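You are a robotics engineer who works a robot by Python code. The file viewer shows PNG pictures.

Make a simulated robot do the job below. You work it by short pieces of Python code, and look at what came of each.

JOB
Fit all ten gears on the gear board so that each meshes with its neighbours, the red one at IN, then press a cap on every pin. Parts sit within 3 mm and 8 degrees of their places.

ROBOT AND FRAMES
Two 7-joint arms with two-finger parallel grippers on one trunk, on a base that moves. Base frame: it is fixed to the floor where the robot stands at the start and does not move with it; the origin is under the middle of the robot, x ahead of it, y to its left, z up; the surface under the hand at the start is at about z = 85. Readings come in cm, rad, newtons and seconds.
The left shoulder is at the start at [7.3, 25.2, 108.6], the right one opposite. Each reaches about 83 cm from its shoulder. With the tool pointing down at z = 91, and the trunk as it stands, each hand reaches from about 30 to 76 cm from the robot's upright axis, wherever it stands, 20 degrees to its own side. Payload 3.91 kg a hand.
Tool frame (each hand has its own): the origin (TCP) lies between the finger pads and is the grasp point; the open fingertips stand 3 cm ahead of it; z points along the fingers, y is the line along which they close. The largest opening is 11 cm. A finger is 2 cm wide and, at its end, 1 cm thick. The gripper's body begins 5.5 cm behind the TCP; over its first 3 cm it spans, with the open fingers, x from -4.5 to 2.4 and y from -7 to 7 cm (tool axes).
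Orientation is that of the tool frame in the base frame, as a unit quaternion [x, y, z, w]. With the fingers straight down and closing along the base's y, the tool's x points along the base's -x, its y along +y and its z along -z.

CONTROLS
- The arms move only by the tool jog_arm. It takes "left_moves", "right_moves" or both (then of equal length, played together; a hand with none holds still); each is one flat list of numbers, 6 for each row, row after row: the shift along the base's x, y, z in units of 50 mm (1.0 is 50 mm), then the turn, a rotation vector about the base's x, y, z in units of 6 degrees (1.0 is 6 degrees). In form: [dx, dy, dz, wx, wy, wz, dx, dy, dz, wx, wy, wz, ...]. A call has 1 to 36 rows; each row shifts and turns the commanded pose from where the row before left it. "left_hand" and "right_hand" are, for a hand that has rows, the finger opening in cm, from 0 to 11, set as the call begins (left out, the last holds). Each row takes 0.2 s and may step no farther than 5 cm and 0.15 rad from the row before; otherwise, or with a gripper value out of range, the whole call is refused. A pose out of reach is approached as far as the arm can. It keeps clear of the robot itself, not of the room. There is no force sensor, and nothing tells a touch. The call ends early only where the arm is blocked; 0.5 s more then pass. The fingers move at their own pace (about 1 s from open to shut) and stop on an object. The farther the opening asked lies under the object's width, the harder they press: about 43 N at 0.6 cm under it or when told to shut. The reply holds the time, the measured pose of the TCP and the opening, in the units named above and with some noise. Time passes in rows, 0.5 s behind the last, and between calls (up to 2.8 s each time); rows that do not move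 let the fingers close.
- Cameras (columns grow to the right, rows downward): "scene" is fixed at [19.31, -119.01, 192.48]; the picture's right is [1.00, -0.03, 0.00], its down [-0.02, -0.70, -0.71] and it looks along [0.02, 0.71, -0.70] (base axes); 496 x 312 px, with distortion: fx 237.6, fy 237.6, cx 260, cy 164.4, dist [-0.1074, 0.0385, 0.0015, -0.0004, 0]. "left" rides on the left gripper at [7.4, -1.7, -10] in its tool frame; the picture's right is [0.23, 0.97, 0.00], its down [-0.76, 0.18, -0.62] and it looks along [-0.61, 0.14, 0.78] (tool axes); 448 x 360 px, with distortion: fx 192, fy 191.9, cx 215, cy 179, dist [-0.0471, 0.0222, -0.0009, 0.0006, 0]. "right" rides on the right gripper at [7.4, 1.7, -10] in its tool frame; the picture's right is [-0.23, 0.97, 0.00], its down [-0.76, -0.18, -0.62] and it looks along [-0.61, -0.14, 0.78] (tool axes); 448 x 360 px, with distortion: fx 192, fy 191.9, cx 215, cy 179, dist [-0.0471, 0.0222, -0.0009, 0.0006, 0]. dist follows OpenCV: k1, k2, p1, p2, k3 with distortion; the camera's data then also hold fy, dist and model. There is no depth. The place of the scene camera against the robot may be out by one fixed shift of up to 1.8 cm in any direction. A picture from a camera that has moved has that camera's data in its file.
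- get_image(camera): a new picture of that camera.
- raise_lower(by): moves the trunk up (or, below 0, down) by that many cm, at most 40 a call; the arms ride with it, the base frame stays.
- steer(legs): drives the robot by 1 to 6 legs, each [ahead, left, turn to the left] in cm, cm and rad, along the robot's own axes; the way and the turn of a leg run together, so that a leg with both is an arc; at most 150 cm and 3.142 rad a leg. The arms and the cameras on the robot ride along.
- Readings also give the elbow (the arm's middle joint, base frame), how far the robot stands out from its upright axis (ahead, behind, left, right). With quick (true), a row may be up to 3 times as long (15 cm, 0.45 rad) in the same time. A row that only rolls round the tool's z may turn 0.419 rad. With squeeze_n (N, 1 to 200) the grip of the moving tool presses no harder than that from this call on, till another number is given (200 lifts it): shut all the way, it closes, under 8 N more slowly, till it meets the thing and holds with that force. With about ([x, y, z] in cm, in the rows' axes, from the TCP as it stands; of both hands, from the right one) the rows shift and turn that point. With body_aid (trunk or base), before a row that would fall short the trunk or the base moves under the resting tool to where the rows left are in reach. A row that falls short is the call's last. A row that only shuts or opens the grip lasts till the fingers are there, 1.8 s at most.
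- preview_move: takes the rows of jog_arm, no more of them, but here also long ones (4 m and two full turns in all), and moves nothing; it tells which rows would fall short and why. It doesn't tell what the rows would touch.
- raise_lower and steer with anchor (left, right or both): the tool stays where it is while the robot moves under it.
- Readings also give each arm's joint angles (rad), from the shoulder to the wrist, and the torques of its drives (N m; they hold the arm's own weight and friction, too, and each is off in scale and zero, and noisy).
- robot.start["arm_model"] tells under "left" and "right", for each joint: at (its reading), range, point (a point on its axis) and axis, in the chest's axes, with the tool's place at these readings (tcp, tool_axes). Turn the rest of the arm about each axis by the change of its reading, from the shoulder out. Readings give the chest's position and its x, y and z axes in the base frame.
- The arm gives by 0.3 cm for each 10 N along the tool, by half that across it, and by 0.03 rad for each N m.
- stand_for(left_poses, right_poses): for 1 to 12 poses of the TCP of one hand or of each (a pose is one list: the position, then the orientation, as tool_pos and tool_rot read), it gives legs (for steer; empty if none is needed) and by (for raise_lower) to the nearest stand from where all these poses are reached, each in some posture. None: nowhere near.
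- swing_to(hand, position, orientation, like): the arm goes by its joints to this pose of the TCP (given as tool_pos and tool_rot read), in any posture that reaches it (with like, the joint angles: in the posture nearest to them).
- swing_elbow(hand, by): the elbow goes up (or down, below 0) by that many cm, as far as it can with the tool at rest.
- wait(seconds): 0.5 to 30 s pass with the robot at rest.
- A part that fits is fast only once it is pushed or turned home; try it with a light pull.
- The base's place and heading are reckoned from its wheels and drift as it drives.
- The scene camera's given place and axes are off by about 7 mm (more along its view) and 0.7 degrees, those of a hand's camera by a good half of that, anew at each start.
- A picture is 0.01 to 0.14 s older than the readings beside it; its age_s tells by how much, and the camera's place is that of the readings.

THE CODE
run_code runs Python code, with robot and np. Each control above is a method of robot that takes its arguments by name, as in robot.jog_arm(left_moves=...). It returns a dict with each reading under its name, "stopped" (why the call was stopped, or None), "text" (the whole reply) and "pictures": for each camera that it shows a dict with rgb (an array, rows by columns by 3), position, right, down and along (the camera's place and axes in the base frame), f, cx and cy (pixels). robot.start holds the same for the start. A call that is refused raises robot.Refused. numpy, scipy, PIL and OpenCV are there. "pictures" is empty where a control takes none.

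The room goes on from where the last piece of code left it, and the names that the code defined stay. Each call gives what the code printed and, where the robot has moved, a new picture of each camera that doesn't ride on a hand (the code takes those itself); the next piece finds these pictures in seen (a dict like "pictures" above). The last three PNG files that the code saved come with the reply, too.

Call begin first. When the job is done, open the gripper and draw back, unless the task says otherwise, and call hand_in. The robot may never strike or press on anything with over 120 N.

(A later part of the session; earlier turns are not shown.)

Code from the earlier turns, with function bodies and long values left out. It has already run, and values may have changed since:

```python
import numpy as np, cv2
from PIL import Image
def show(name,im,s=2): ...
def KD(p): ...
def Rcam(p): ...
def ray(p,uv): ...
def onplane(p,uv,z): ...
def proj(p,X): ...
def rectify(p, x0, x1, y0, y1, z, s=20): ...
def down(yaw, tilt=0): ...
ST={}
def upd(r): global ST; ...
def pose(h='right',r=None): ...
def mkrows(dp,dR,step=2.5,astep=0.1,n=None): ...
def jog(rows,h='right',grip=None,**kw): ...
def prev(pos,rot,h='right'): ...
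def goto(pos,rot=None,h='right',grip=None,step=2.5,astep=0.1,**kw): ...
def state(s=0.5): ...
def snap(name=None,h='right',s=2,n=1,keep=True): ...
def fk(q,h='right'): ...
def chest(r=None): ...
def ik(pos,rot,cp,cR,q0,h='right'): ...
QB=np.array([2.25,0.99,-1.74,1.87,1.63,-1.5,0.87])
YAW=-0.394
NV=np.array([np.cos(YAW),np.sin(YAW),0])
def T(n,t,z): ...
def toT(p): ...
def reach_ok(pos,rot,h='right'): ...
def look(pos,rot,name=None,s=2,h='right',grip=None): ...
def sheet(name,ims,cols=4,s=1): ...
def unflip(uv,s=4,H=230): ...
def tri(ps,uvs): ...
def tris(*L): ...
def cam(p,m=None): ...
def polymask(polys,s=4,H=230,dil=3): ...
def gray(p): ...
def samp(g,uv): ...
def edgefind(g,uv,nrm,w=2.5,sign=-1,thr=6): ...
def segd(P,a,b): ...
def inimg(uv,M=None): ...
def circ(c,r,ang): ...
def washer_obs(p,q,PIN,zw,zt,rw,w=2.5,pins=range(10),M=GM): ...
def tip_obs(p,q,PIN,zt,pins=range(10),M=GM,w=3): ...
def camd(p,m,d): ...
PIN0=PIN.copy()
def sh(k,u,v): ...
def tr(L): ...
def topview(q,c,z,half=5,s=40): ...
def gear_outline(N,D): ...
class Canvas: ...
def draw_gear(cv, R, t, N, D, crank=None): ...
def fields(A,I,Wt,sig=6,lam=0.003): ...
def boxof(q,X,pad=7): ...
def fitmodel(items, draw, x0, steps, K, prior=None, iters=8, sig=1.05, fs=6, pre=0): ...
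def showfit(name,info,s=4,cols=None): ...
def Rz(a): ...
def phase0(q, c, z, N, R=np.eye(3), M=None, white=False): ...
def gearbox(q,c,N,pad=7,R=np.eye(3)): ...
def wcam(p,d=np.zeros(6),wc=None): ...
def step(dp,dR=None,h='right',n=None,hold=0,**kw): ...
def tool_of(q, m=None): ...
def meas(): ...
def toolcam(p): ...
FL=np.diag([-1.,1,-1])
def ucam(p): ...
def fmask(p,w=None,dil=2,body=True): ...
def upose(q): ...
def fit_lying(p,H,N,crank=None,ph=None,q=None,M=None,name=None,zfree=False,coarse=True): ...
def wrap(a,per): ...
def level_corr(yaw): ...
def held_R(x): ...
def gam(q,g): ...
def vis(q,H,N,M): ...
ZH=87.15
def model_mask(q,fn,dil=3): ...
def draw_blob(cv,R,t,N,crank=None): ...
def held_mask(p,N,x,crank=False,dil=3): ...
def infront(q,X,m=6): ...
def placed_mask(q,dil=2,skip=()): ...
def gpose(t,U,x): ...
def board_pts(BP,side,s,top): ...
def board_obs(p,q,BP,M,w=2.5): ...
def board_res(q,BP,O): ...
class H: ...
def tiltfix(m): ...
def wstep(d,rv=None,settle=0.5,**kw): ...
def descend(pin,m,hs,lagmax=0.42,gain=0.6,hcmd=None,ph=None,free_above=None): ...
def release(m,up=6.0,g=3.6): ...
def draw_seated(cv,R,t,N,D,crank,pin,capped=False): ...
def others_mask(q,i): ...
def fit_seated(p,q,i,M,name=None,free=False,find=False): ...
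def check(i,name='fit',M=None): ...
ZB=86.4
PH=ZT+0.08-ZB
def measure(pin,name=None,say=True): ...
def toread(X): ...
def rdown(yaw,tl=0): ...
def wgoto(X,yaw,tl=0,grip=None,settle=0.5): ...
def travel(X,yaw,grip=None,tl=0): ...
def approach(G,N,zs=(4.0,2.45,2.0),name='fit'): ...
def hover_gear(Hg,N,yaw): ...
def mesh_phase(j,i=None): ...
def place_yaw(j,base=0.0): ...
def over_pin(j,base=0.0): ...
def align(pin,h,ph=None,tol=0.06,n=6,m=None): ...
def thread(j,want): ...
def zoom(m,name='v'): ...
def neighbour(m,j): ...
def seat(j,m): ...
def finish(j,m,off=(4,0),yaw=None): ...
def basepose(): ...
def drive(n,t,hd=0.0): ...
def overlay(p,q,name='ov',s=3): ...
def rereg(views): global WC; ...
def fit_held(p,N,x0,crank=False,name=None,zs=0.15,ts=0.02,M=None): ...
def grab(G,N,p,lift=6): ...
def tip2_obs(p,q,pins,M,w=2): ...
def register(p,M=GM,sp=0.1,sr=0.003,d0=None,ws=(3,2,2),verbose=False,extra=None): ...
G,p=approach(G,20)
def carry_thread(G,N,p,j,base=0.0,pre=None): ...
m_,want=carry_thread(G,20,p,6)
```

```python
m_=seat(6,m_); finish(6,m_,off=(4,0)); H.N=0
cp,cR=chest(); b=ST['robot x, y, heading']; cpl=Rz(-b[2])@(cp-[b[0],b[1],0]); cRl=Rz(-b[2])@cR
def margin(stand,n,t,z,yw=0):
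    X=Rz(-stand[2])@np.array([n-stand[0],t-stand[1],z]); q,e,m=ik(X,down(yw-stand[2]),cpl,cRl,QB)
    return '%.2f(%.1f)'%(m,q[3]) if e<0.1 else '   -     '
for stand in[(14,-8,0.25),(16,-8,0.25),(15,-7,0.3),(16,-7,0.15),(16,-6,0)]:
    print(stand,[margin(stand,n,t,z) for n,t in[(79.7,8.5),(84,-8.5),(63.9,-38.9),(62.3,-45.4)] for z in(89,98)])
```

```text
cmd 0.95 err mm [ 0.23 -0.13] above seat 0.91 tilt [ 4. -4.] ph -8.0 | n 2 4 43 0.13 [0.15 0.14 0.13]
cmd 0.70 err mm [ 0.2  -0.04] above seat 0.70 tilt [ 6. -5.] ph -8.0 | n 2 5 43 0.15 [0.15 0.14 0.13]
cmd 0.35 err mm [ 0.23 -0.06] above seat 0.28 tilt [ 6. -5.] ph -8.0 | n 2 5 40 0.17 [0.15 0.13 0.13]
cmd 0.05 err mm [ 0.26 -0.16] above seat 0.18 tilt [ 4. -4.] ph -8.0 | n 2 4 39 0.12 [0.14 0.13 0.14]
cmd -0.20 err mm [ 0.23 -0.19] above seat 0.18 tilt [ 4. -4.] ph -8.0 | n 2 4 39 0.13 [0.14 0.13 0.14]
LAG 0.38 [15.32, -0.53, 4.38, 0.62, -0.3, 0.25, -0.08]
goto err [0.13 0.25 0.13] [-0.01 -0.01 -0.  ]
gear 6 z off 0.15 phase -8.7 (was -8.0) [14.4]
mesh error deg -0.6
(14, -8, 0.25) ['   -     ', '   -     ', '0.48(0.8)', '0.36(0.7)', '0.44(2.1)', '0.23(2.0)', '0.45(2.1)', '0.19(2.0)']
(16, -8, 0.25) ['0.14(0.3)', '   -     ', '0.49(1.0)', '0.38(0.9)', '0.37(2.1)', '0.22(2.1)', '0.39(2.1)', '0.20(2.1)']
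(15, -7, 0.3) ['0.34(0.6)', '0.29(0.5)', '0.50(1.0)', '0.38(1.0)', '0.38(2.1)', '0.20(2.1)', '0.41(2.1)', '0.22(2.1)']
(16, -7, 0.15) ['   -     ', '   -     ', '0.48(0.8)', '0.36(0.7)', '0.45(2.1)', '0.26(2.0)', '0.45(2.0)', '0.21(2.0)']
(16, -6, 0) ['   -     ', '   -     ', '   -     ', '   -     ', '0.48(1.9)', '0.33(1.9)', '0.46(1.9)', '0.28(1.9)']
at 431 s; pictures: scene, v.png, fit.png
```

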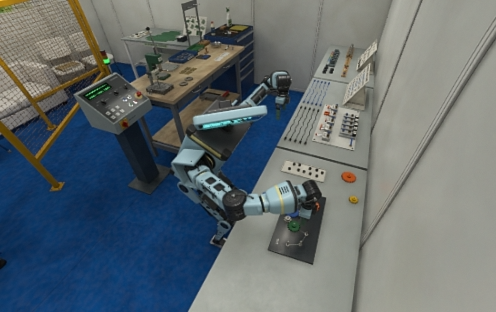

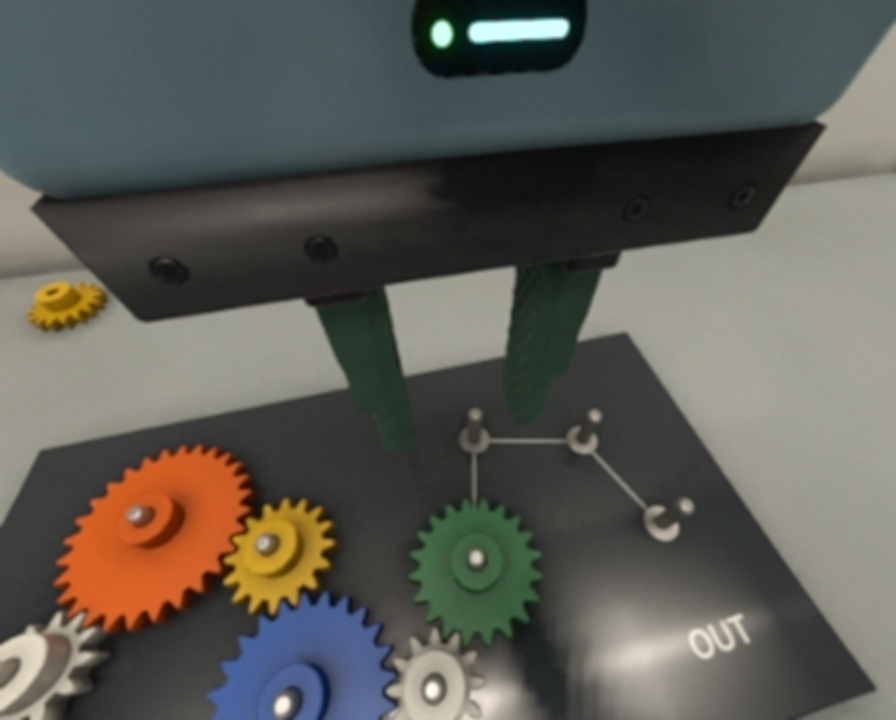

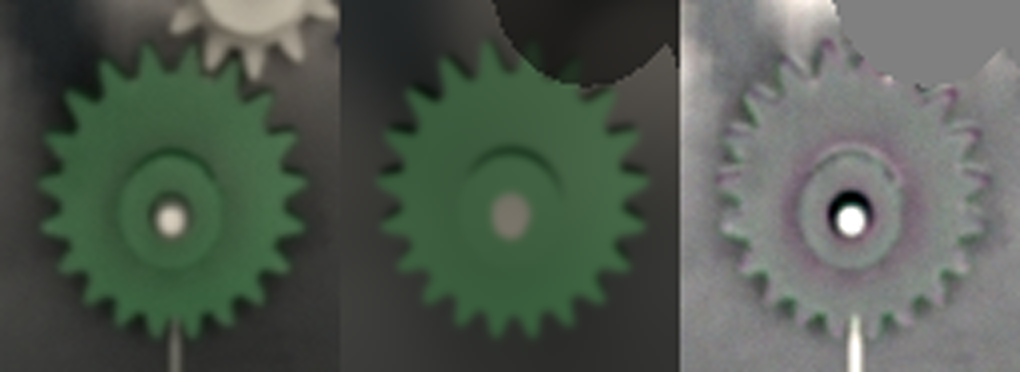

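```python
for stand in[(12,-4,0.45),(13,-4,0.4),(13,-2,0.4),(12,-2,0.5),(14,-4,0.35)]:
    print(stand,[margin(stand,n,t,z) for n,t in[(79.7,8.5),(84,-8.5),(63.9,-38.9),(62.3,-45.4),(65,8),(45,5),(52.5,-17.9),(52.9,-34.6),(56.7,-47.5)] for z in(89,98)])
```

```text
(12, -4, 0.45) ['0.49(0.9)', '0.38(0.9)', '0.49(1.2)', '0.36(1.1)', '0.44(2.1)', '0.28(2.0)', '0.51(2.0)', '0.39(2.0)', '0.54(1.7)', '0.43(1.6)', '0.25(2.3)', '0.29(2.2)', '   -     ', '0.00(2.5)', '0.02(2.5)', '0.06(2.4)', '0.39(2.1)', '0.35(2.1)']
(13, -4, 0.4) ['0.49(0.9)', '0.37(0.8)', '0.49(1.1)', '0.37(1.1)', '0.43(2.1)', '0.23(2.0)', '0.49(2.0)', '0.34(2.0)', '0.54(1.6)', '0.44(1.6)', '0.28(2.2)', '0.32(2.2)', '   -     ', '0.00(2.5)', '0.01(2.5)', '0.05(2.5)', '0.37(2.1)', '0.40(2.1)']
(13, -2, 0.4) ['0.50(1.0)', '0.38(0.9)', '0.49(1.2)', '0.37(1.1)', '0.46(2.0)', '0.25(2.0)', '0.53(2.0)', '0.36(1.9)', '0.54(1.7)', '0.44(1.7)', '0.22(2.3)', '0.26(2.3)', '   -     ', '   -     ', '0.04(2.5)', '0.08(2.4)', '0.42(2.1)', '0.39(2.1)']
(12, -2, 0.5) ['0.50(1.1)', '0.38(1.1)', '0.49(1.3)', '0.35(1.2)', '0.46(2.1)', '0.38(2.0)', '0.48(2.0)', '0.43(1.9)', '0.53(1.8)', '0.42(1.7)', '0.15(2.4)', '0.19(2.3)', '   -     ', '   -     ', '0.04(2.5)', '0.08(2.4)', '0.29(2.1)', '0.26(2.0)']
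(14, -4, 0.35) ['0.49(0.8)', '0.37(0.8)', '0.50(1.1)', '0.38(1.1)', '0.42(2.1)', '0.20(2.1)', '0.48(2.0)', '0.29(2.0)', '0.54(1.6)', '0.44(1.6)', '0.30(2.2)', '0.34(2.2)', '   -     ', '0.01(2.5)', '0.00(2.5)', '0.05(2.5)', '0.35(2.2)', '0.39(2.1)']
at 431 s; pictures: none, as the robot has not moved
```

```python
def drive(n,t,hd=0.0,turn_first=True):
    (n0,t0),h0=basepose(); d=np.array([n-n0,t-t0])
    def loc(h): return [[d[0]*np.cos(h)+d[1]*np.sin(h),-d[0]*np.sin(h)+d[1]*np.cos(h),0]] if np.linalg.norm(d)>0.8 else []
    turn=[[0,0,hd-h0]] if abs(hd-h0)>0.03 else []
    legs=turn+loc(hd if turn else h0) if turn_first else loc(h0)+turn
    r=upd(robot.steer(legs=[[float(v) for v in l] for l in legs])); print('drive',r['stopped'],basepose()); state(1.0)
    if r['stopped']: raise RuntimeError(r['stopped'])
travel(T(46,-35,100),YAW-0.2)
drive(12,-4,0.45)
rereg([(T(61,-41,99),YAW),(T(64,-42,98),YAW)])
```

```text
drive stopped in leg 2: the robot was blocked (the scanner: something stands in the base's way); the commanded pose is now the measured one (array([ 9.8 , -4.77]), np.float64(0.45869402645797813))
Traceback (most recent call last):
  File "code61", line 10, in <module>
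    drive(12,-4,0.45)
    ~~~~~^^^^^^^^^^^^
  File "code61", line 8, in drive
    if r['stopped']: raise RuntimeError(r['stopped'])
                     ^^^^^^^^^^^^^^^^^^^^^^^^^^^^^^^^
RuntimeError: stopped in leg 2: the robot was blocked (the scanner: something stands in the base's way); the commanded pose is now the measured one
at 441 s; pictures: scene
```

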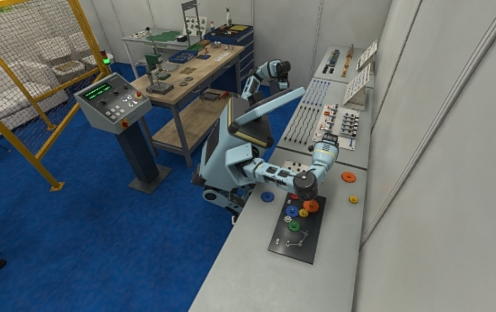

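```python
stand=(9.8,-4.77,0.459)
print([margin(stand,n,t,z) for n,t in[(79.7,8.5),(84,-8.5),(63.9,-38.9),(62.3,-45.4)] for z in(89,98)])
rereg([(T(61,-41,99),YAW),(T(64,-42,98),YAW)])
print(ST['text'])
```

```text
['0.48(0.7)', '0.35(0.7)', '0.49(1.0)', '0.36(1.0)', '0.48(2.0)', '0.24(2.0)', '0.53(1.9)', '0.35(1.9)']
reg [ 1.41 -0.07 -0.16] [-0.8 -0.1 -2.2] {'nw': 3, 'ne': 41, 'nt': 4, 'nb': 55, 'med': 0.05, 'sd': array([0.31, 0.24, 0.17])}
reg [ 1.09 -0.06 -0.79] [-1.5  0.3 -0.2] {'nw': 3, 'ne': 44, 'nt': 2, 'nb': 53, 'med': 0.07, 'sd': array([0.29, 0.22, 0.17])}
WC yaw 0.0014 shift at board [ 0.28  0.25 -0.  ]
time: 447.3
left_tool_pos: [38.26, 25.43, 114.98]
left_tool_rot: [-0.024, 1.0, -0.002, -0.001]
left_grip_width: 11.01
left_joint angles: [2.927, 1.183, -1.616, 2.11, 2.246, -1.993, 1.063]
left_joint torques: [8.35, -7.35, 3.71, -4.45, 0.04, 0.2, 0.27]
left_elbow: [22.09, 47.25, 119.17]
right_tool_pos: [42.68, -63.61, 98.2]
right_tool_rot: [0.197, 0.98, -0.001, -0.003]
right_grip_width: 3.64
right_joint angles: [2.347, 1.778, -1.499, 1.923, 1.63, -1.88, 0.602]
right_joint torques: [5.89, -3.84, 6.82, 1.15, -0.12, 0.06, -0.08]
right_elbow: [13.26, -66.77, 107.92]
trunk travel left (down, up): [-34.7, 16.8]
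robot x, y, heading: [7.21, -8.19, 0.061]
stands out: [39.0, 30.6, 61.7, 64.6]
chest position: [12.45, -8.05, 109.54]
chest axes: [[0.8579, 0.0476, -0.5117], [-0.0554, 0.9985, 0.0], [0.5109, 0.0283, 0.8592]]
at 447 s; pictures: scene, ov.png
```

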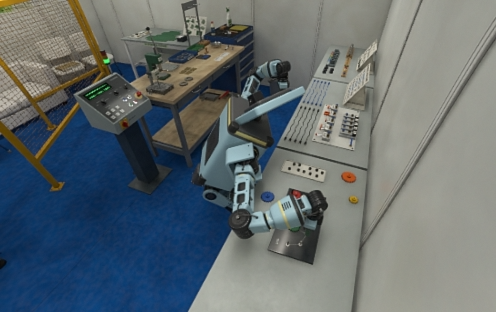

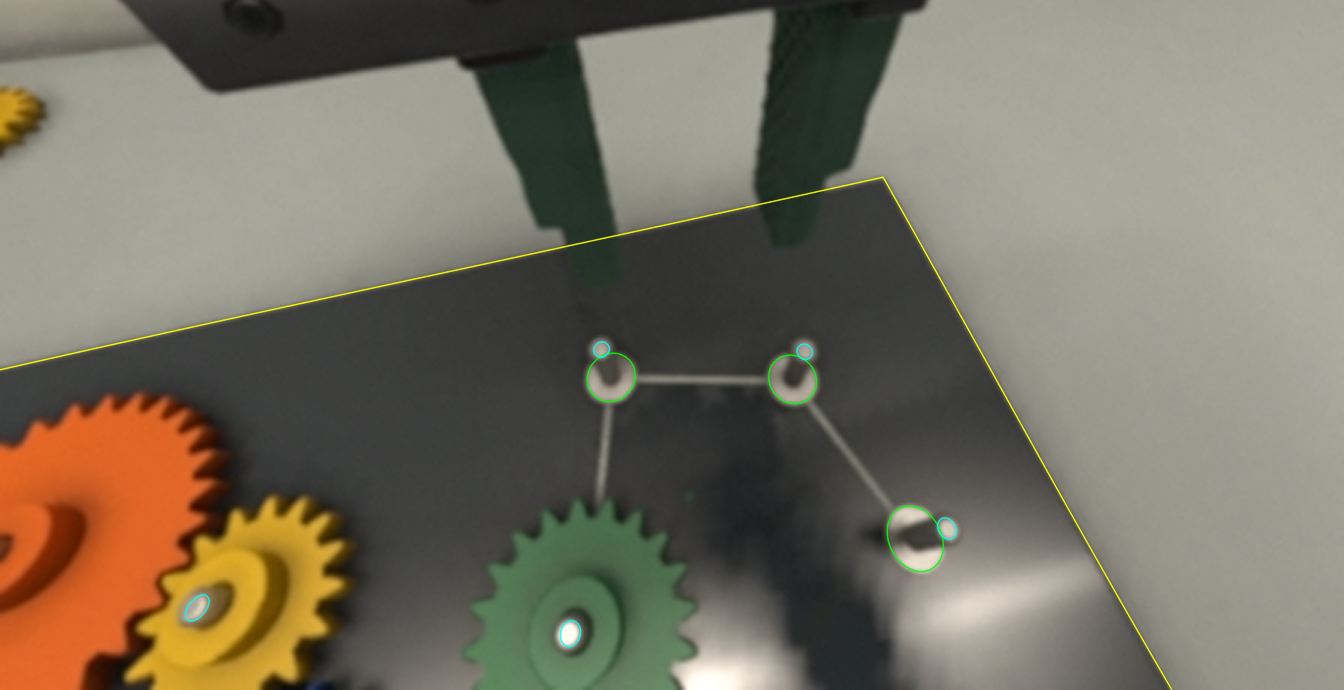

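```python
travel(T(68,-15,98),YAW); print(ST['right_joint angles'],ST['right_elbow'])
G=hover_gear(T(79.68,8.51,0),28,YAW+0.1)
G,p=approach(G,28); print(ST['right_joint angles'],ST['right_elbow'])
```

```text
goto err [ 0.29 -0.25  0.06] [0. 0. 0.]
[2.22, 1.112, -1.464, 1.901, 1.684, -1.752, 1.253] [34.59, -60.49, 111.2]
goto err [-0.45  0.24  0.12] [ 0. -0. -0.]
gear at [79.9   8.22 87.15] ph 4.3 [8.65]
rel [ 0.37 -0.27 -8.01] z 95.16 cost [7.4] move [ 0.41 -0.26 -4.01]
rel [-0.07  0.01 -3.73] z 90.81 cost [8.7] move [-0.06 -0.01 -1.21]
rel [ 0.03 -0.06 -2.61] z 89.71 cost [8.4] move [ 0.04 -0.06 -0.56]
rel [ 0.01  0.07 -2.06] z 89.21 89.18 cost [8.5] tilt [ 0. -0.]
[2.068, 0.248, -1.515, 0.744, 1.511, -1.581, 0.843] [48.76, -36.47, 107.9]
at 458 s; pictures: scene, fit0.png, v.png, fit.png
```

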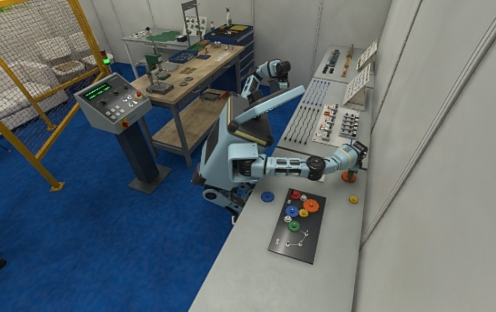

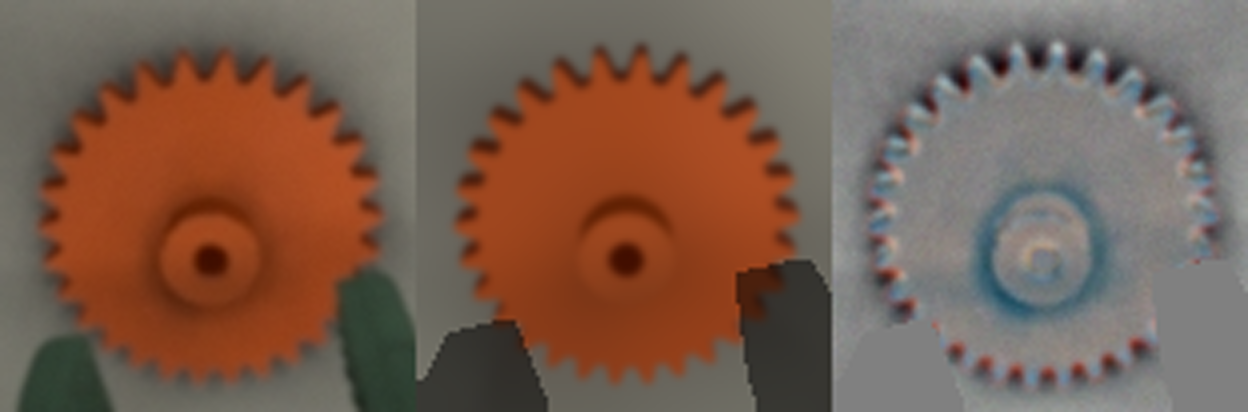

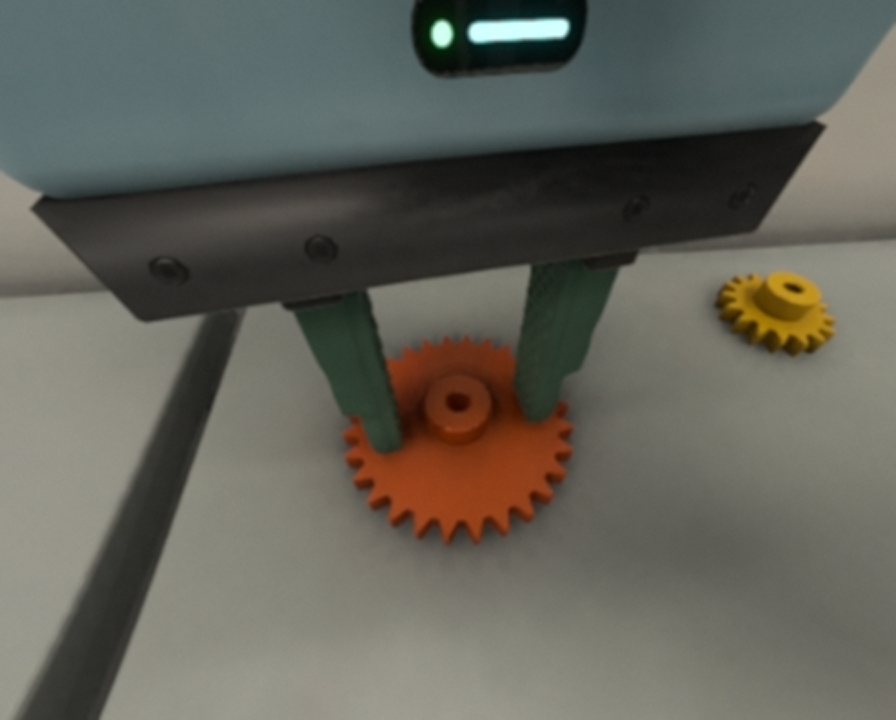

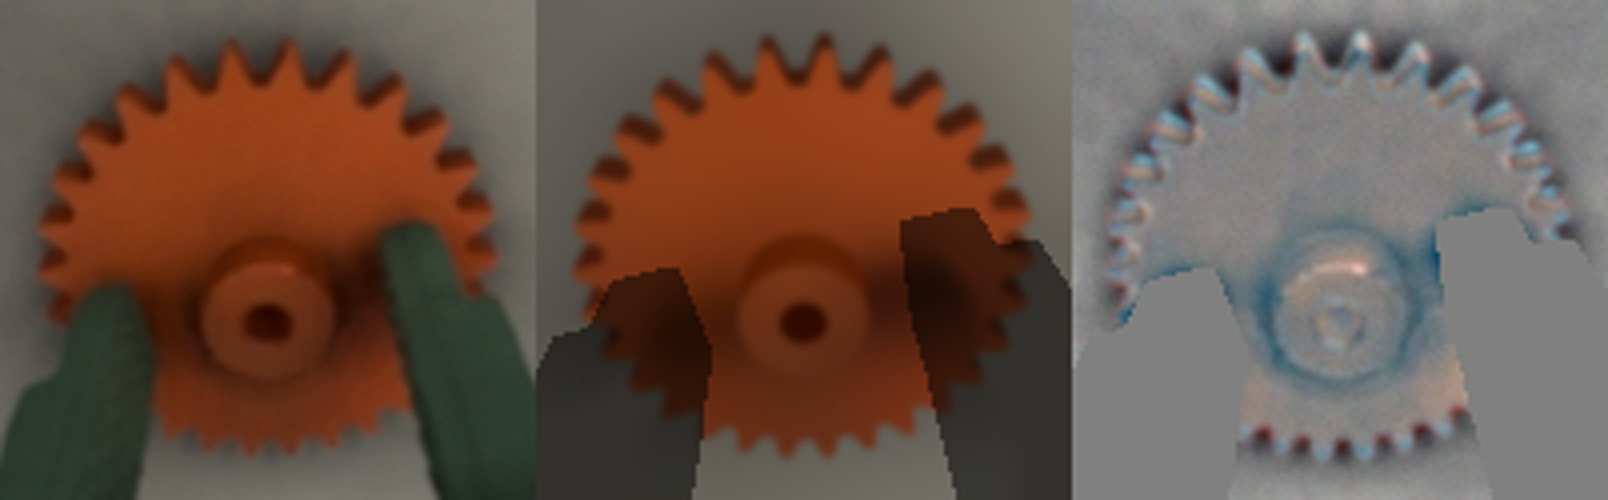

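```python
m_,want=carry_thread(G,28,p,7); print(ST['right_joint angles'],ST['right_elbow'])
```

```text
grip 2.27
grip 2.27
held [0.006, 0.0, -2.045, 0.0, 0.001, 0.366, 0.0] 
 -> [-0.005, -0.022, -2.05, -0.001, 0.0, 0.365, 0.0] [8.17]
 free [0.013, -0.005, -2.093, -0.013, -0.001, 0.363, 0.0] [7.91]
yaw off 3.7
err mm [0.98 2.18] above seat 4.85 tilt [3. 4.] ph 1.9 | n 2 5 51 0.05 [0.21 0.16 0.14]
 board fixed z [0.001, -0.014, -2.052, -0.001, 0.001, 0.368, 0.0] [9.8]
 board free [0.007, -0.013, -2.055, -0.004, 0.009, 0.367, 0.0] [9.87]
err mm [1.37 2.19] above seat 4.85 tilt [3. 4.] ph 2.0 | n 2 5 51 0.05 [0.21 0.16 0.14]
err mm [-0.55 -1.19] above seat 3.64 tilt [3. 2.] ph 2.0 | n 2 4 49 0.06 [0.2  0.14 0.18]
err mm [ 0.35 -0.84] above seat 3.61 tilt [2. 3.] ph 2.0 | n 2 3 49 0.07 [0.2  0.14 0.17]
err mm [-0.1   0.21] above seat 3.58 tilt [3. 3.] ph 2.0 | n 2 4 49 0.05 [0.19 0.14 0.18]
cmd 3.37 err mm [-0.06  0.25] above seat 3.35 tilt [2. 2.] ph 2.0 | n 2 4 47 0.06 [0.19 0.14 0.18]
cmd 3.12 err mm [0.89 0.59] above seat 3.13 tilt [3. 3.] ph 2.0 | n 2 4 47 0.06 [0.18 0.14 0.17]
cmd 2.87 err mm [ 1.13 -0.11] above seat 2.95 tilt [2. 3.] ph 2.0 | n 2 3 47 0.06 [0.18 0.14 0.18]
cmd 2.57 err mm [ 0.77 -0.24] above seat 2.60 tilt [3. 3.] ph 2.0 | n 2 3 47 0.06 [0.17 0.13 0.16]
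cmd 2.17 err mm [ 0.62 -0.01] above seat 2.25 tilt [4. 3.] ph 2.0 | n 2 3 45 0.07 [0.18 0.14 0.16]
cmd 1.70 err mm [0.63 0.11] above seat 1.64 tilt [3. 2.] ph 2.0 | n 2 4 45 0.06 [0.15 0.13 0.16]
cmd 1.30 err mm [0.65 0.08] above seat 1.32 tilt [2. 2.] ph 2.1 | n 2 4 43 0.07 [0.16 0.14 0.16]
neighbour z 0.03 phase -8.4 (was -8.7) [18.9]
[1.963, 1.785, -1.354, 2.018, 1.628, -1.621, 0.627] [13.68, -66.47, 109.41]
at 479 s; pictures: scene, v.png, fit.png
```

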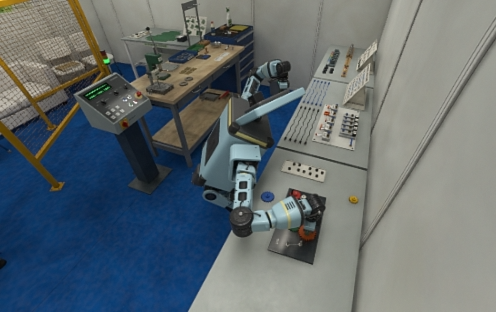

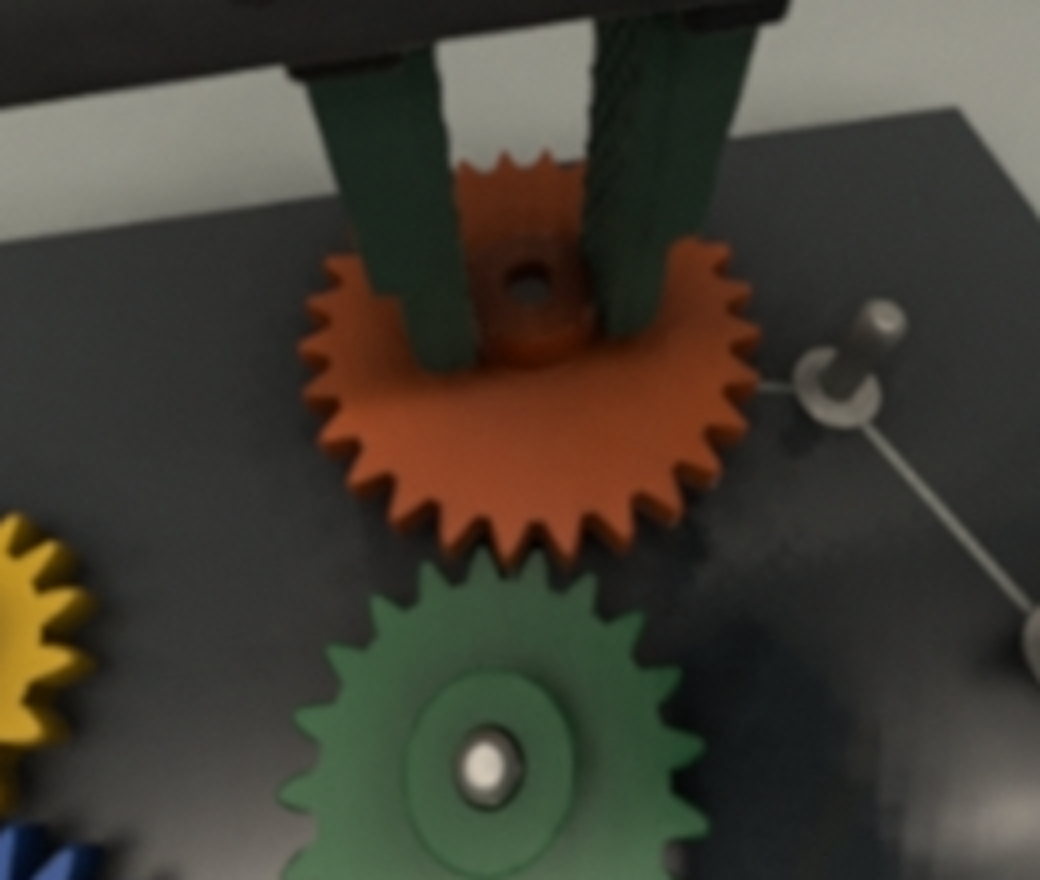

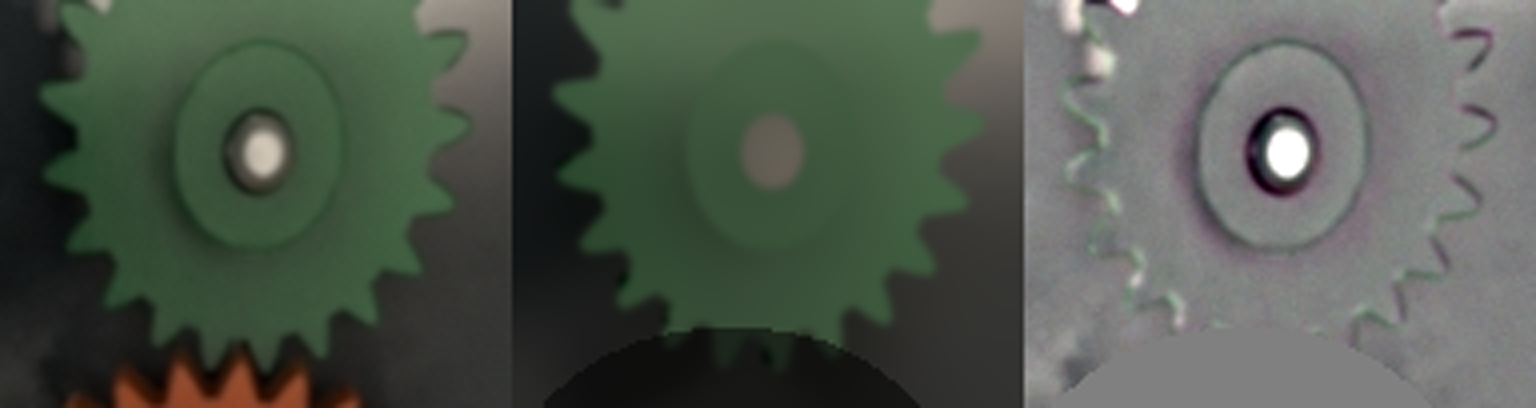

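```python
m_=seat(7,m_); finish(7,m_,off=(3,0)); H.N=0
def fore():
    e=np.array(ST['right_elbow']); p=pose()[0]; return np.arctan2(p[1]-e[1],p[0]-e[0])
for n,t in[(72,-10),(70,5),(62,14)]:
    hd=ST['robot x, y, heading'][2]
    travel(T(n,t,99),hd); b=ST['robot x, y, heading']; x=(Rz(-b[2])@(pose()[0]-[b[0],b[1],0]))[0]
    print('forearm vs heading %.2f'%(fore()-hd),'sticks out %.1f'%(ST['stands out'][0]-x))
cp,cR=chest(); q,e,mm=ik(toread(T(84,-8.5,89.2)),rdown(YAW),cp,cR,np.array(ST['right_joint angles'])); el=cp+cR@fk(q)[2][3][1]; X=toread(T(84,-8.5,89.2)); print('forearm vs wall normal',np.arctan2(X[1]-el[1],X[0]-el[0])-YAW)
```

```text
cmd 0.95 err mm [ 0.54 -0.02] above seat 0.93 tilt [-5.  5.] ph 2.0 | n 2 4 43 0.09 [0.15 0.14 0.16]
cmd 0.70 err mm [ 0.57 -0.11] above seat 0.70 tilt [-4.  5.] ph 2.0 | n 2 2 42 0.06 [0.15 0.14 0.16]
cmd 0.35 err mm [0.65 0.  ] above seat 0.34 tilt [-1.  3.] ph 2.0 | n 2 4 41 0.08 [0.13 0.13 0.15]
cmd 0.05 err mm [ 0.65 -0.03] above seat 0.13 tilt [-2.  3.] ph 2.0 | n 2 2 42 0.07 [0.15 0.14 0.15]
cmd -0.20 err mm [0.58 0.11] above seat 0.12 tilt [-4.  2.] ph 2.0 | n 2 3 42 0.08 [0.14 0.13 0.15]
goto err [0.29 0.05 0.16] [0. 0. 0.]
gear 7 z off 0.09 phase 1.9 (was 2.0) [11.2]
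mesh error deg -0.1
forearm vs heading 0.65 sticks out 5.6
forearm vs heading 0.79 sticks out 5.6
forearm vs heading 1.05 sticks out 5.2
forearm vs wall normal 0.7095253246602722
at 497 s; pictures: scene, v.png, fit.png
```

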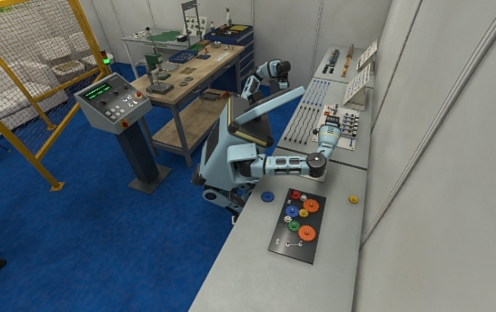

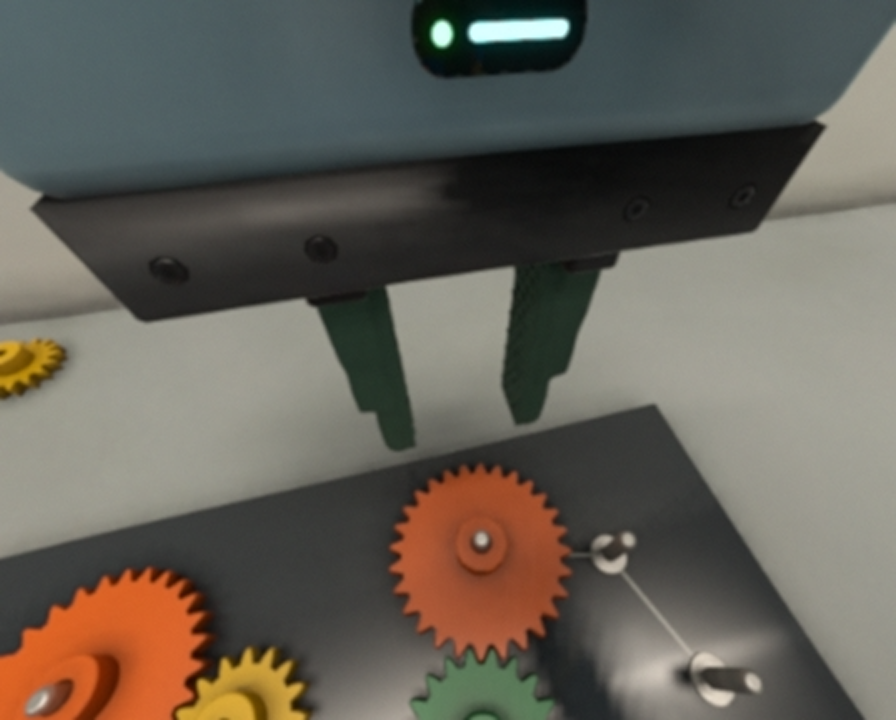

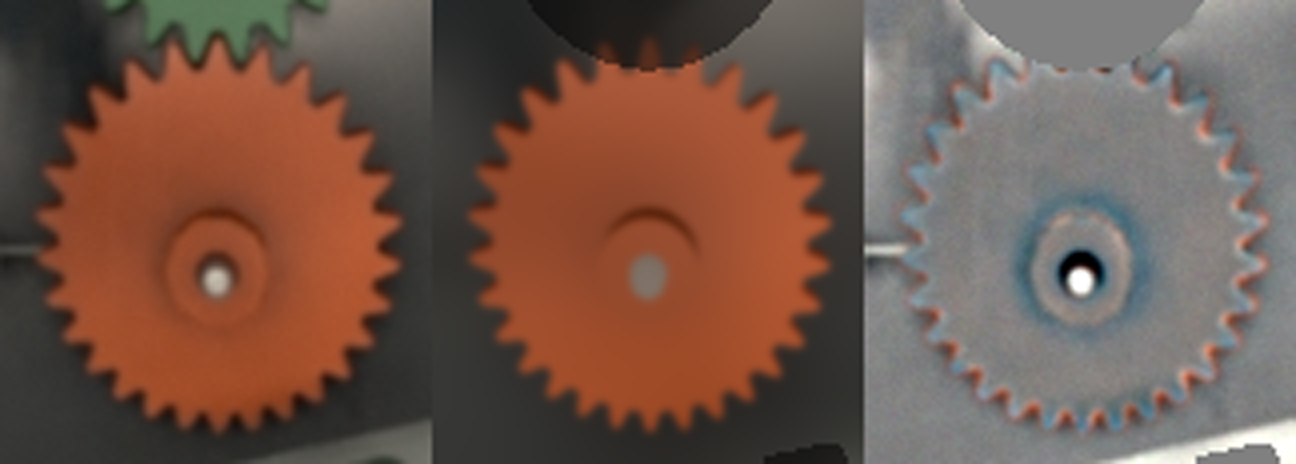

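```python
TL=-0.06
travel(T(72,-8,98),YAW,tl=TL,grip=4.5)
p=snap(keep=False); G,info=fit_lying(p,T(84,-8.5,ZH),16,name='fit0'); print(toT(G[:3]),info['cost'])
wgoto(np.r_[G[:2],96]-2*NV,YAW,TL)
p=snap('v',keep=False); G,info=fit_lying(p,G[:3],16,name='fit0'); print(toT(G[:3]),info['cost'])
```

```text
goto err [ 0.22 -0.04  0.25] [-0. -0.  0.]
[84.34 -8.45 87.15] [10.13]
[84.13 -8.4  87.15] [10.51]
at 502 s; pictures: scene, v.png, fit0.png
```

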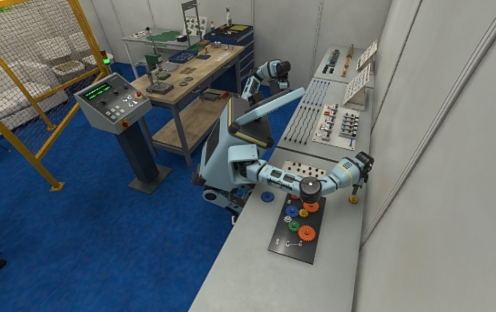

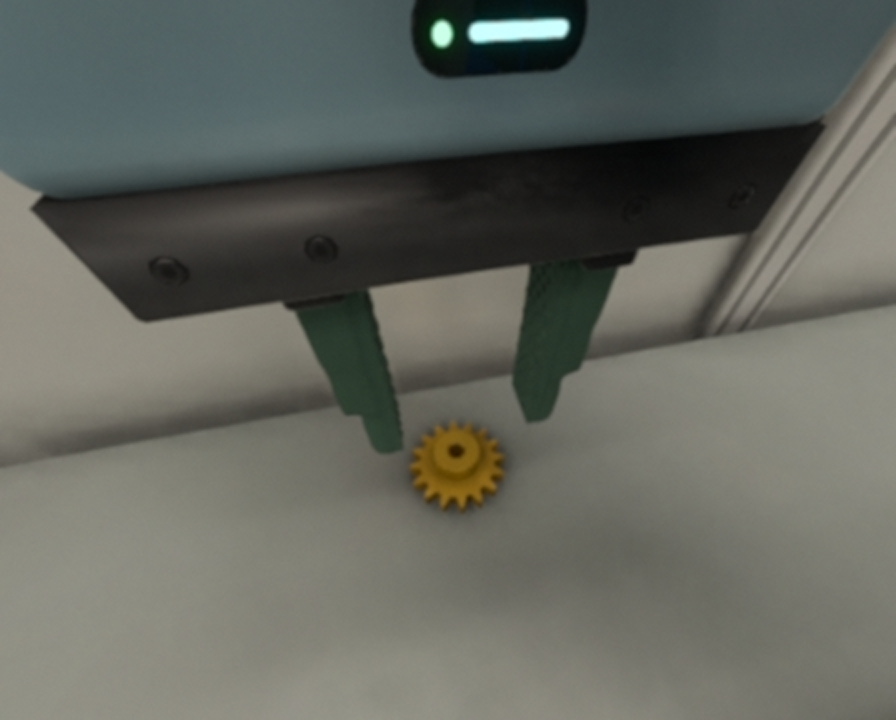

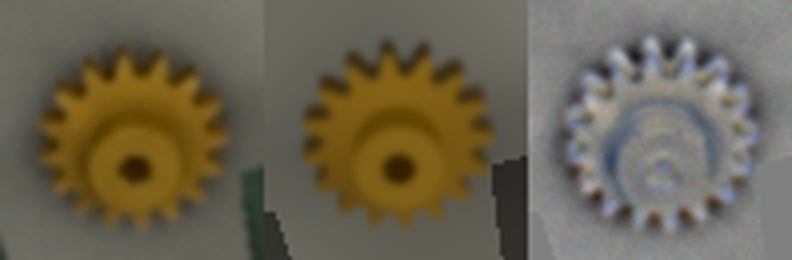

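```python
wgoto(np.r_[G[:2],93.5]-0.3*NV,YAW,TL)
G,p=approach(G,16,zs=(3.6,2.5,2.1))
def grab(G,N,p,lift=6,back=0):
    t,U=upose(wcam(p)); r=U.T@(G[:3]-t); yw=np.arctan2(U[1,0],U[0,0])
    zg=r[2]+0.5*(t[2]-pose()[0][2]); ry=0.5*(U[2,0]+(pose()[1].as_matrix()@FL)[2,0])
    step([0,0,0],hold=5,grip=0); print('grip',ST['right_grip_width'])
    step([0,0,1.5]); step(np.array([0,0,lift-1.5])-back*NV,n=3); state(0.5); print('grip',ST['right_grip_width'])
    if not 2.05<ST['right_grip_width']<2.5: raise RuntimeError('grip')
    p=snap('v',keep=False)
    x0=np.r_[r[0],0,zg,0,ry if abs(ry)>0.02 else 0.7*ry,G[3]-yw,0]
    x,info=fit_held(gam(p,1.6),N,x0,False,None,zs=0.005,ts=0.001); print('held',x0.round(3).tolist(),'\n ->',x.round(3).tolist(),info['cost'])
    x2,info=fit_held(gam(p,1.6),N,np.r_[x[:3],0,x[4]/2,x[5:]],False,None,zs=1,ts=0.05); print(' free',x2.round(3).tolist(),info['cost'])
    H.N=N; H.x=x; H.mask=held_mask(p,N,x); H.zg=zg
    return x
def over_pin(j,base=0.0,tl=0):
    y,want=place_yaw(j,base); print('yaw off',np.degrees(y-YAW).round(1))
    travel(np.r_[PIN0[j],ZB+PH+1.6+2.2-H.x[2]],y,tl=tl)
    m=measure(j,'v')
    x,info=fit_held(gam(m['p'],1.6),H.N,H.x,False,'fit',zs=0.005,ts=0.001); print(' board fixed z',x.round(3).tolist(),info['cost'])
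    x2,info=fit_held(gam(m['p'],1.6),H.N,x,False,None,zs=1,ts=0.05); print(' board free',x2.round(3).tolist(),info['cost'])
    return m,want,x
grab(G,16,p,back=3)
m_,want,xb=over_pin(8,tl=TL)
```

```text
goto err [-0.24 -0.19  0.13] [ 0.    0.   -0.01]
rel [-0.25 -0.11 -6.18] z 93.33 cost [11.3] move [ 0.14 -0.13 -2.58]
rel [-0.19  0.14 -3.62] z 90.79 cost [11.1] move [ 0.03  0.12 -1.14]
rel [-0.16 -0.02 -2.54] z 89.64 cost [11.] move [ 0.   -0.03 -0.39]
rel [-0.2 -0.  -2.1] z 89.26 89.25 cost [12.1] tilt [ 0.06 -0.  ]
grip 2.24
grip 2.24
held [-0.199, 0.0, -2.097, 0.0, 0.062, 0.266, 0.0] 
 -> [-0.205, 0.005, -2.098, 0.0, 0.062, 0.264, 0.0] [14.44]
 free [-0.105, -0.001, -2.265, -0.012, 0.08, 0.262, 0.0] [14.46]
yaw off 5.6
err mm [0.87 0.08] above seat 4.70 tilt [0. 0.] ph -2.0 | n 1 2 45 0.05 [0.19 0.18 0.27]
 board fixed z [-0.114, -0.036, -2.095, -0.0, 0.061, 0.266, 0.0] [19.09]
 board free [-0.494, 0.085, -1.626, -0.066, -0.041, 0.259, 0.0] [18.34]
at 516 s; pictures: scene, v.png, fit.png
```

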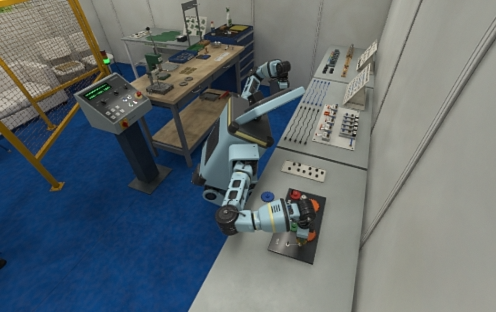

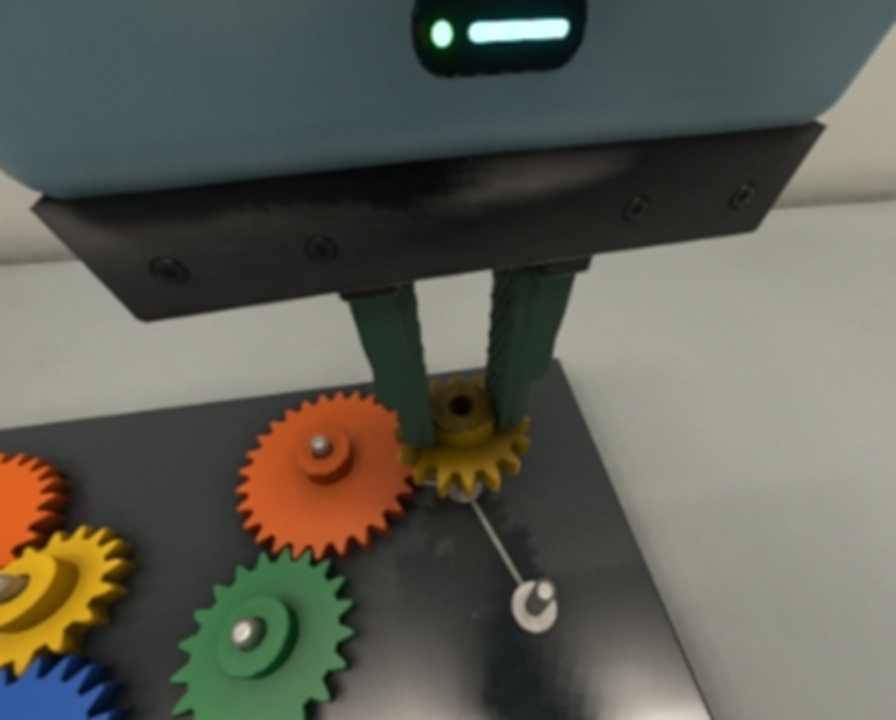

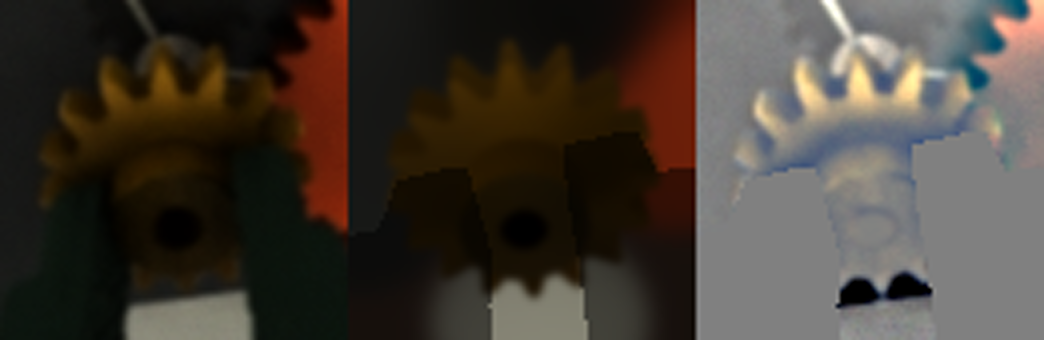

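```python
H.x[0]=-0.2; H.x[1]=-0.012
m_=thread(8,want); zoom(m_); xn=neighbour(m_,8)
```

```text
err mm [0.79 0.27] above seat 4.70 tilt [0. 0.] ph -2.0 | n 1 2 45 0.05 [0.19 0.18 0.28]
err mm [0.61 0.25] above seat 3.64 tilt [1. 1.] ph -2.0 | n 1 2 47 0.05 [0.17 0.15 0.23]
err mm [-0.35 -0.13] above seat 3.65 tilt [0. 1.] ph -1.5 | n 1 2 47 0.06 [0.16 0.16 0.23]
cmd 3.37 err mm [-0.33 -0.07] above seat 3.33 tilt [1. 1.] ph -2.0 | n 1 2 47 0.05 [0.15 0.15 0.23]
cmd 3.12 err mm [-0.34 -0.03] above seat 3.02 tilt [1. 1.] ph -1.9 | n 1 2 45 0.04 [0.15 0.14 0.22]
cmd 2.87 err mm [0.38 0.43] above seat 2.82 tilt [ 2. -3.] ph -1.9 | n 1 2 44 0.04 [0.15 0.14 0.22]
cmd 2.57 err mm [0.35 0.45] above seat 2.46 tilt [1. 2.] ph -1.4 | n 1 2 43 0.04 [0.14 0.14 0.21]
cmd 2.17 err mm [0.4  0.35] above seat 2.09 tilt [ 1. -0.] ph -1.9 | n 1 2 44 0.04 [0.13 0.13 0.2 ]
cmd 1.70 err mm [0.27 0.32] above seat 1.64 tilt [ 2. -1.] ph -1.9 | n 1 2 42 0.05 [0.12 0.13 0.2 ]
cmd 1.30 err mm [0.28 0.29] above seat 1.19 tilt [5. 1.] ph -1.9 | n 1 2 41 0.05 [0.11 0.12 0.19]
neighbour z 0.11 phase 1.9 (was 1.9) [11.6]
at 525 s; pictures: scene, v.png, fit.png
```

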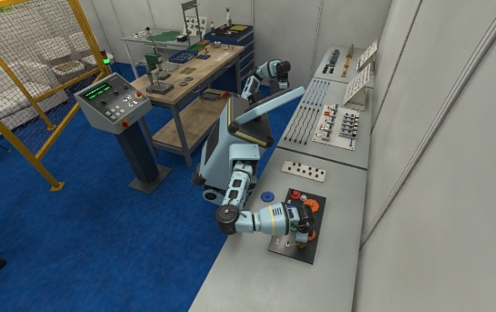

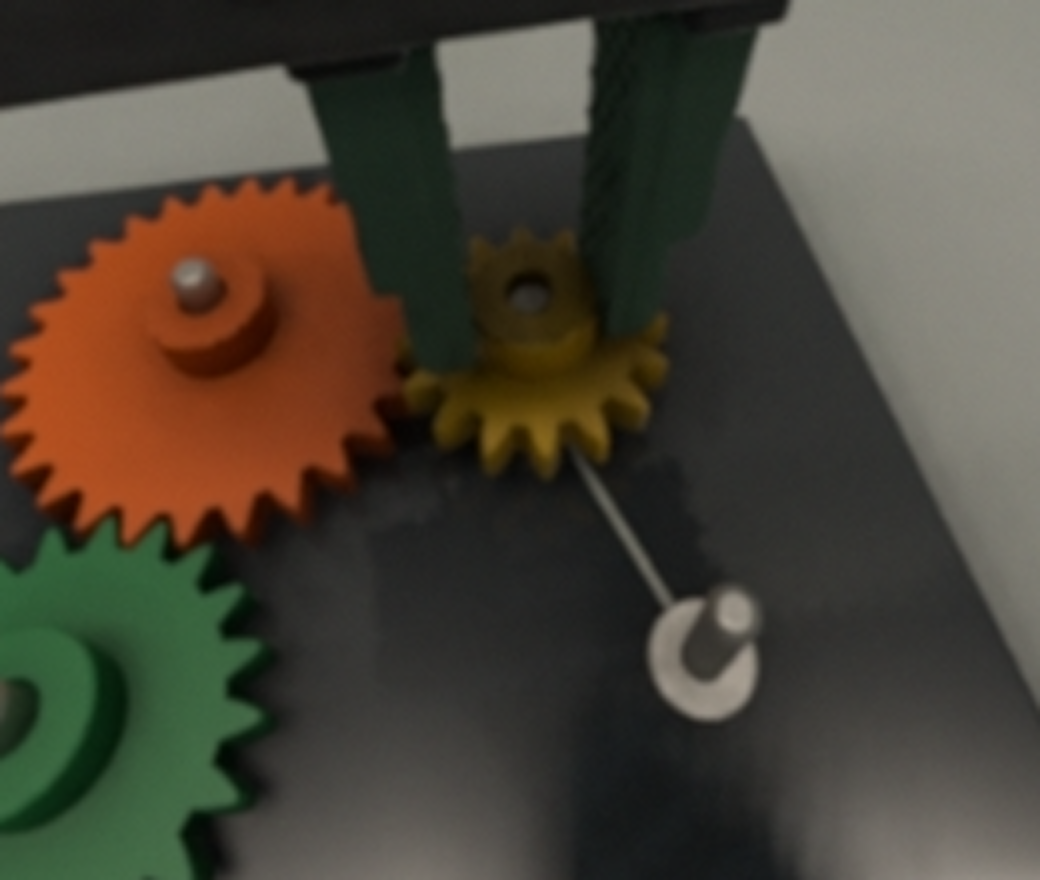

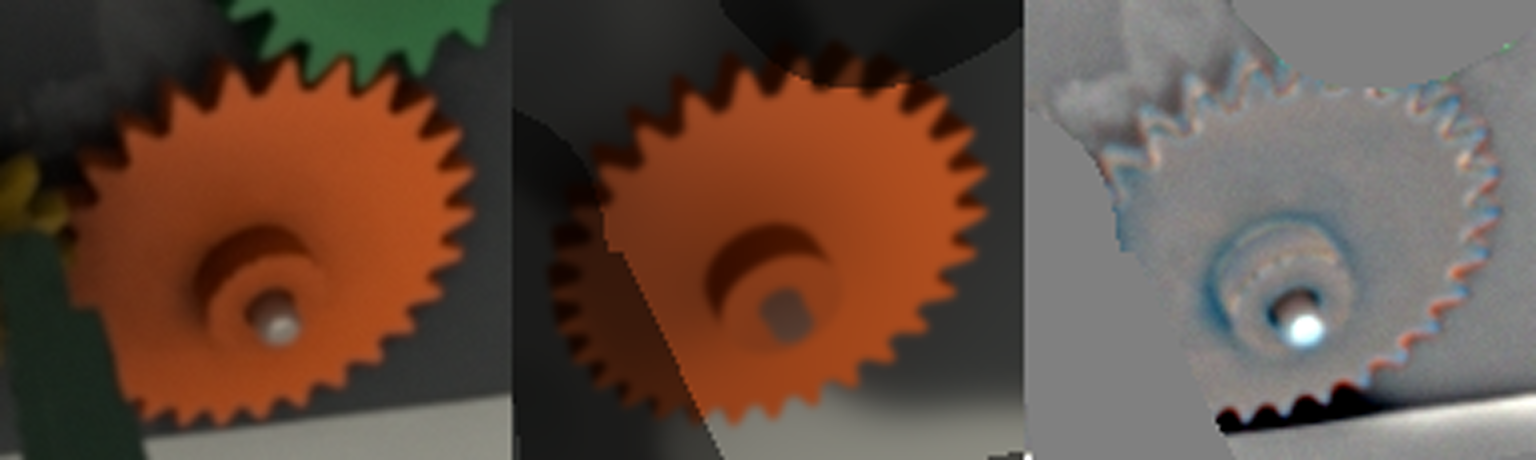

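```python
m_=seat(8,m_); finish(8,m_,off=(3,0)); H.N=0
Image.open('v.png').save('chk.png')
travel(T(60,-12,100),YAW+0.3)
drive(-2,-8,0.0,turn_first=False); print(ST['right_joint angles'],toT(pose()[0]))
rereg([(T(56,-43,99),YAW),(T(59,-46,98),YAW)])
Image.open('chk.png').save('chk.png')
```

```text
cmd 0.95 err mm [0.18 0.16] above seat 0.80 tilt [4. 3.] ph -2.0 | n 1 2 41 0.05 [0.11 0.13 0.18]
cmd 0.70 err mm [0.16 0.16] above seat 0.55 tilt [2. 2.] ph -2.0 | n 1 2 41 0.05 [0.1  0.12 0.17]
cmd 0.35 err mm [0.2  0.06] above seat 0.23 tilt [1. 3.] ph -1.9 | n 1 2 40 0.05 [0.1  0.12 0.17]
cmd 0.05 err mm [0.21 0.01] above seat 0.15 tilt [-2.  5.] ph -2.0 | n 1 1 40 0.04 [0.1  0.13 0.17]
cmd -0.20 err mm [ 0.25 -0.01] above seat 0.15 tilt [-3.  6.] ph -2.0 | n 1 1 40 0.05 [0.09 0.12 0.17]
goto err [-0.49 -0.12 -0.07] [-0. -0. -0.]
gear 8 z off 0.11 phase -2.0 (was -2.0) [17.5]
mesh error deg -0.2
goto err [ 0.4  -0.03  0.03] [-0. -0.  0.]
drive None (array([-2.3, -7.6]), np.float64(-0.015603613084390067))
[2.136, 1.068, -1.239, 2.14, 1.778, -1.857, 1.257] [ 39.07 -36.95  99.94]
reg [ 0.5   3.58 -0.32] [-1.6  3.   4.3] {'nw': 1, 'ne': 18, 'nt': 7, 'nb': 42, 'med': 0.04, 'sd': array([0.26, 0.32, 0.28])}
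reg [ 1.26 -0.09  0.58] [-1.4 -1.2 -0.8] {'nw': 1, 'ne': 19, 'nt': 5, 'nb': 49, 'med': 0.05, 'sd': array([0.24, 0.26, 0.23])}
WC yaw 0.0053 shift at board [ 0.22  0.55 -0.  ]
at 548 s; pictures: scene, fit.png, ov.png, chk.png
```

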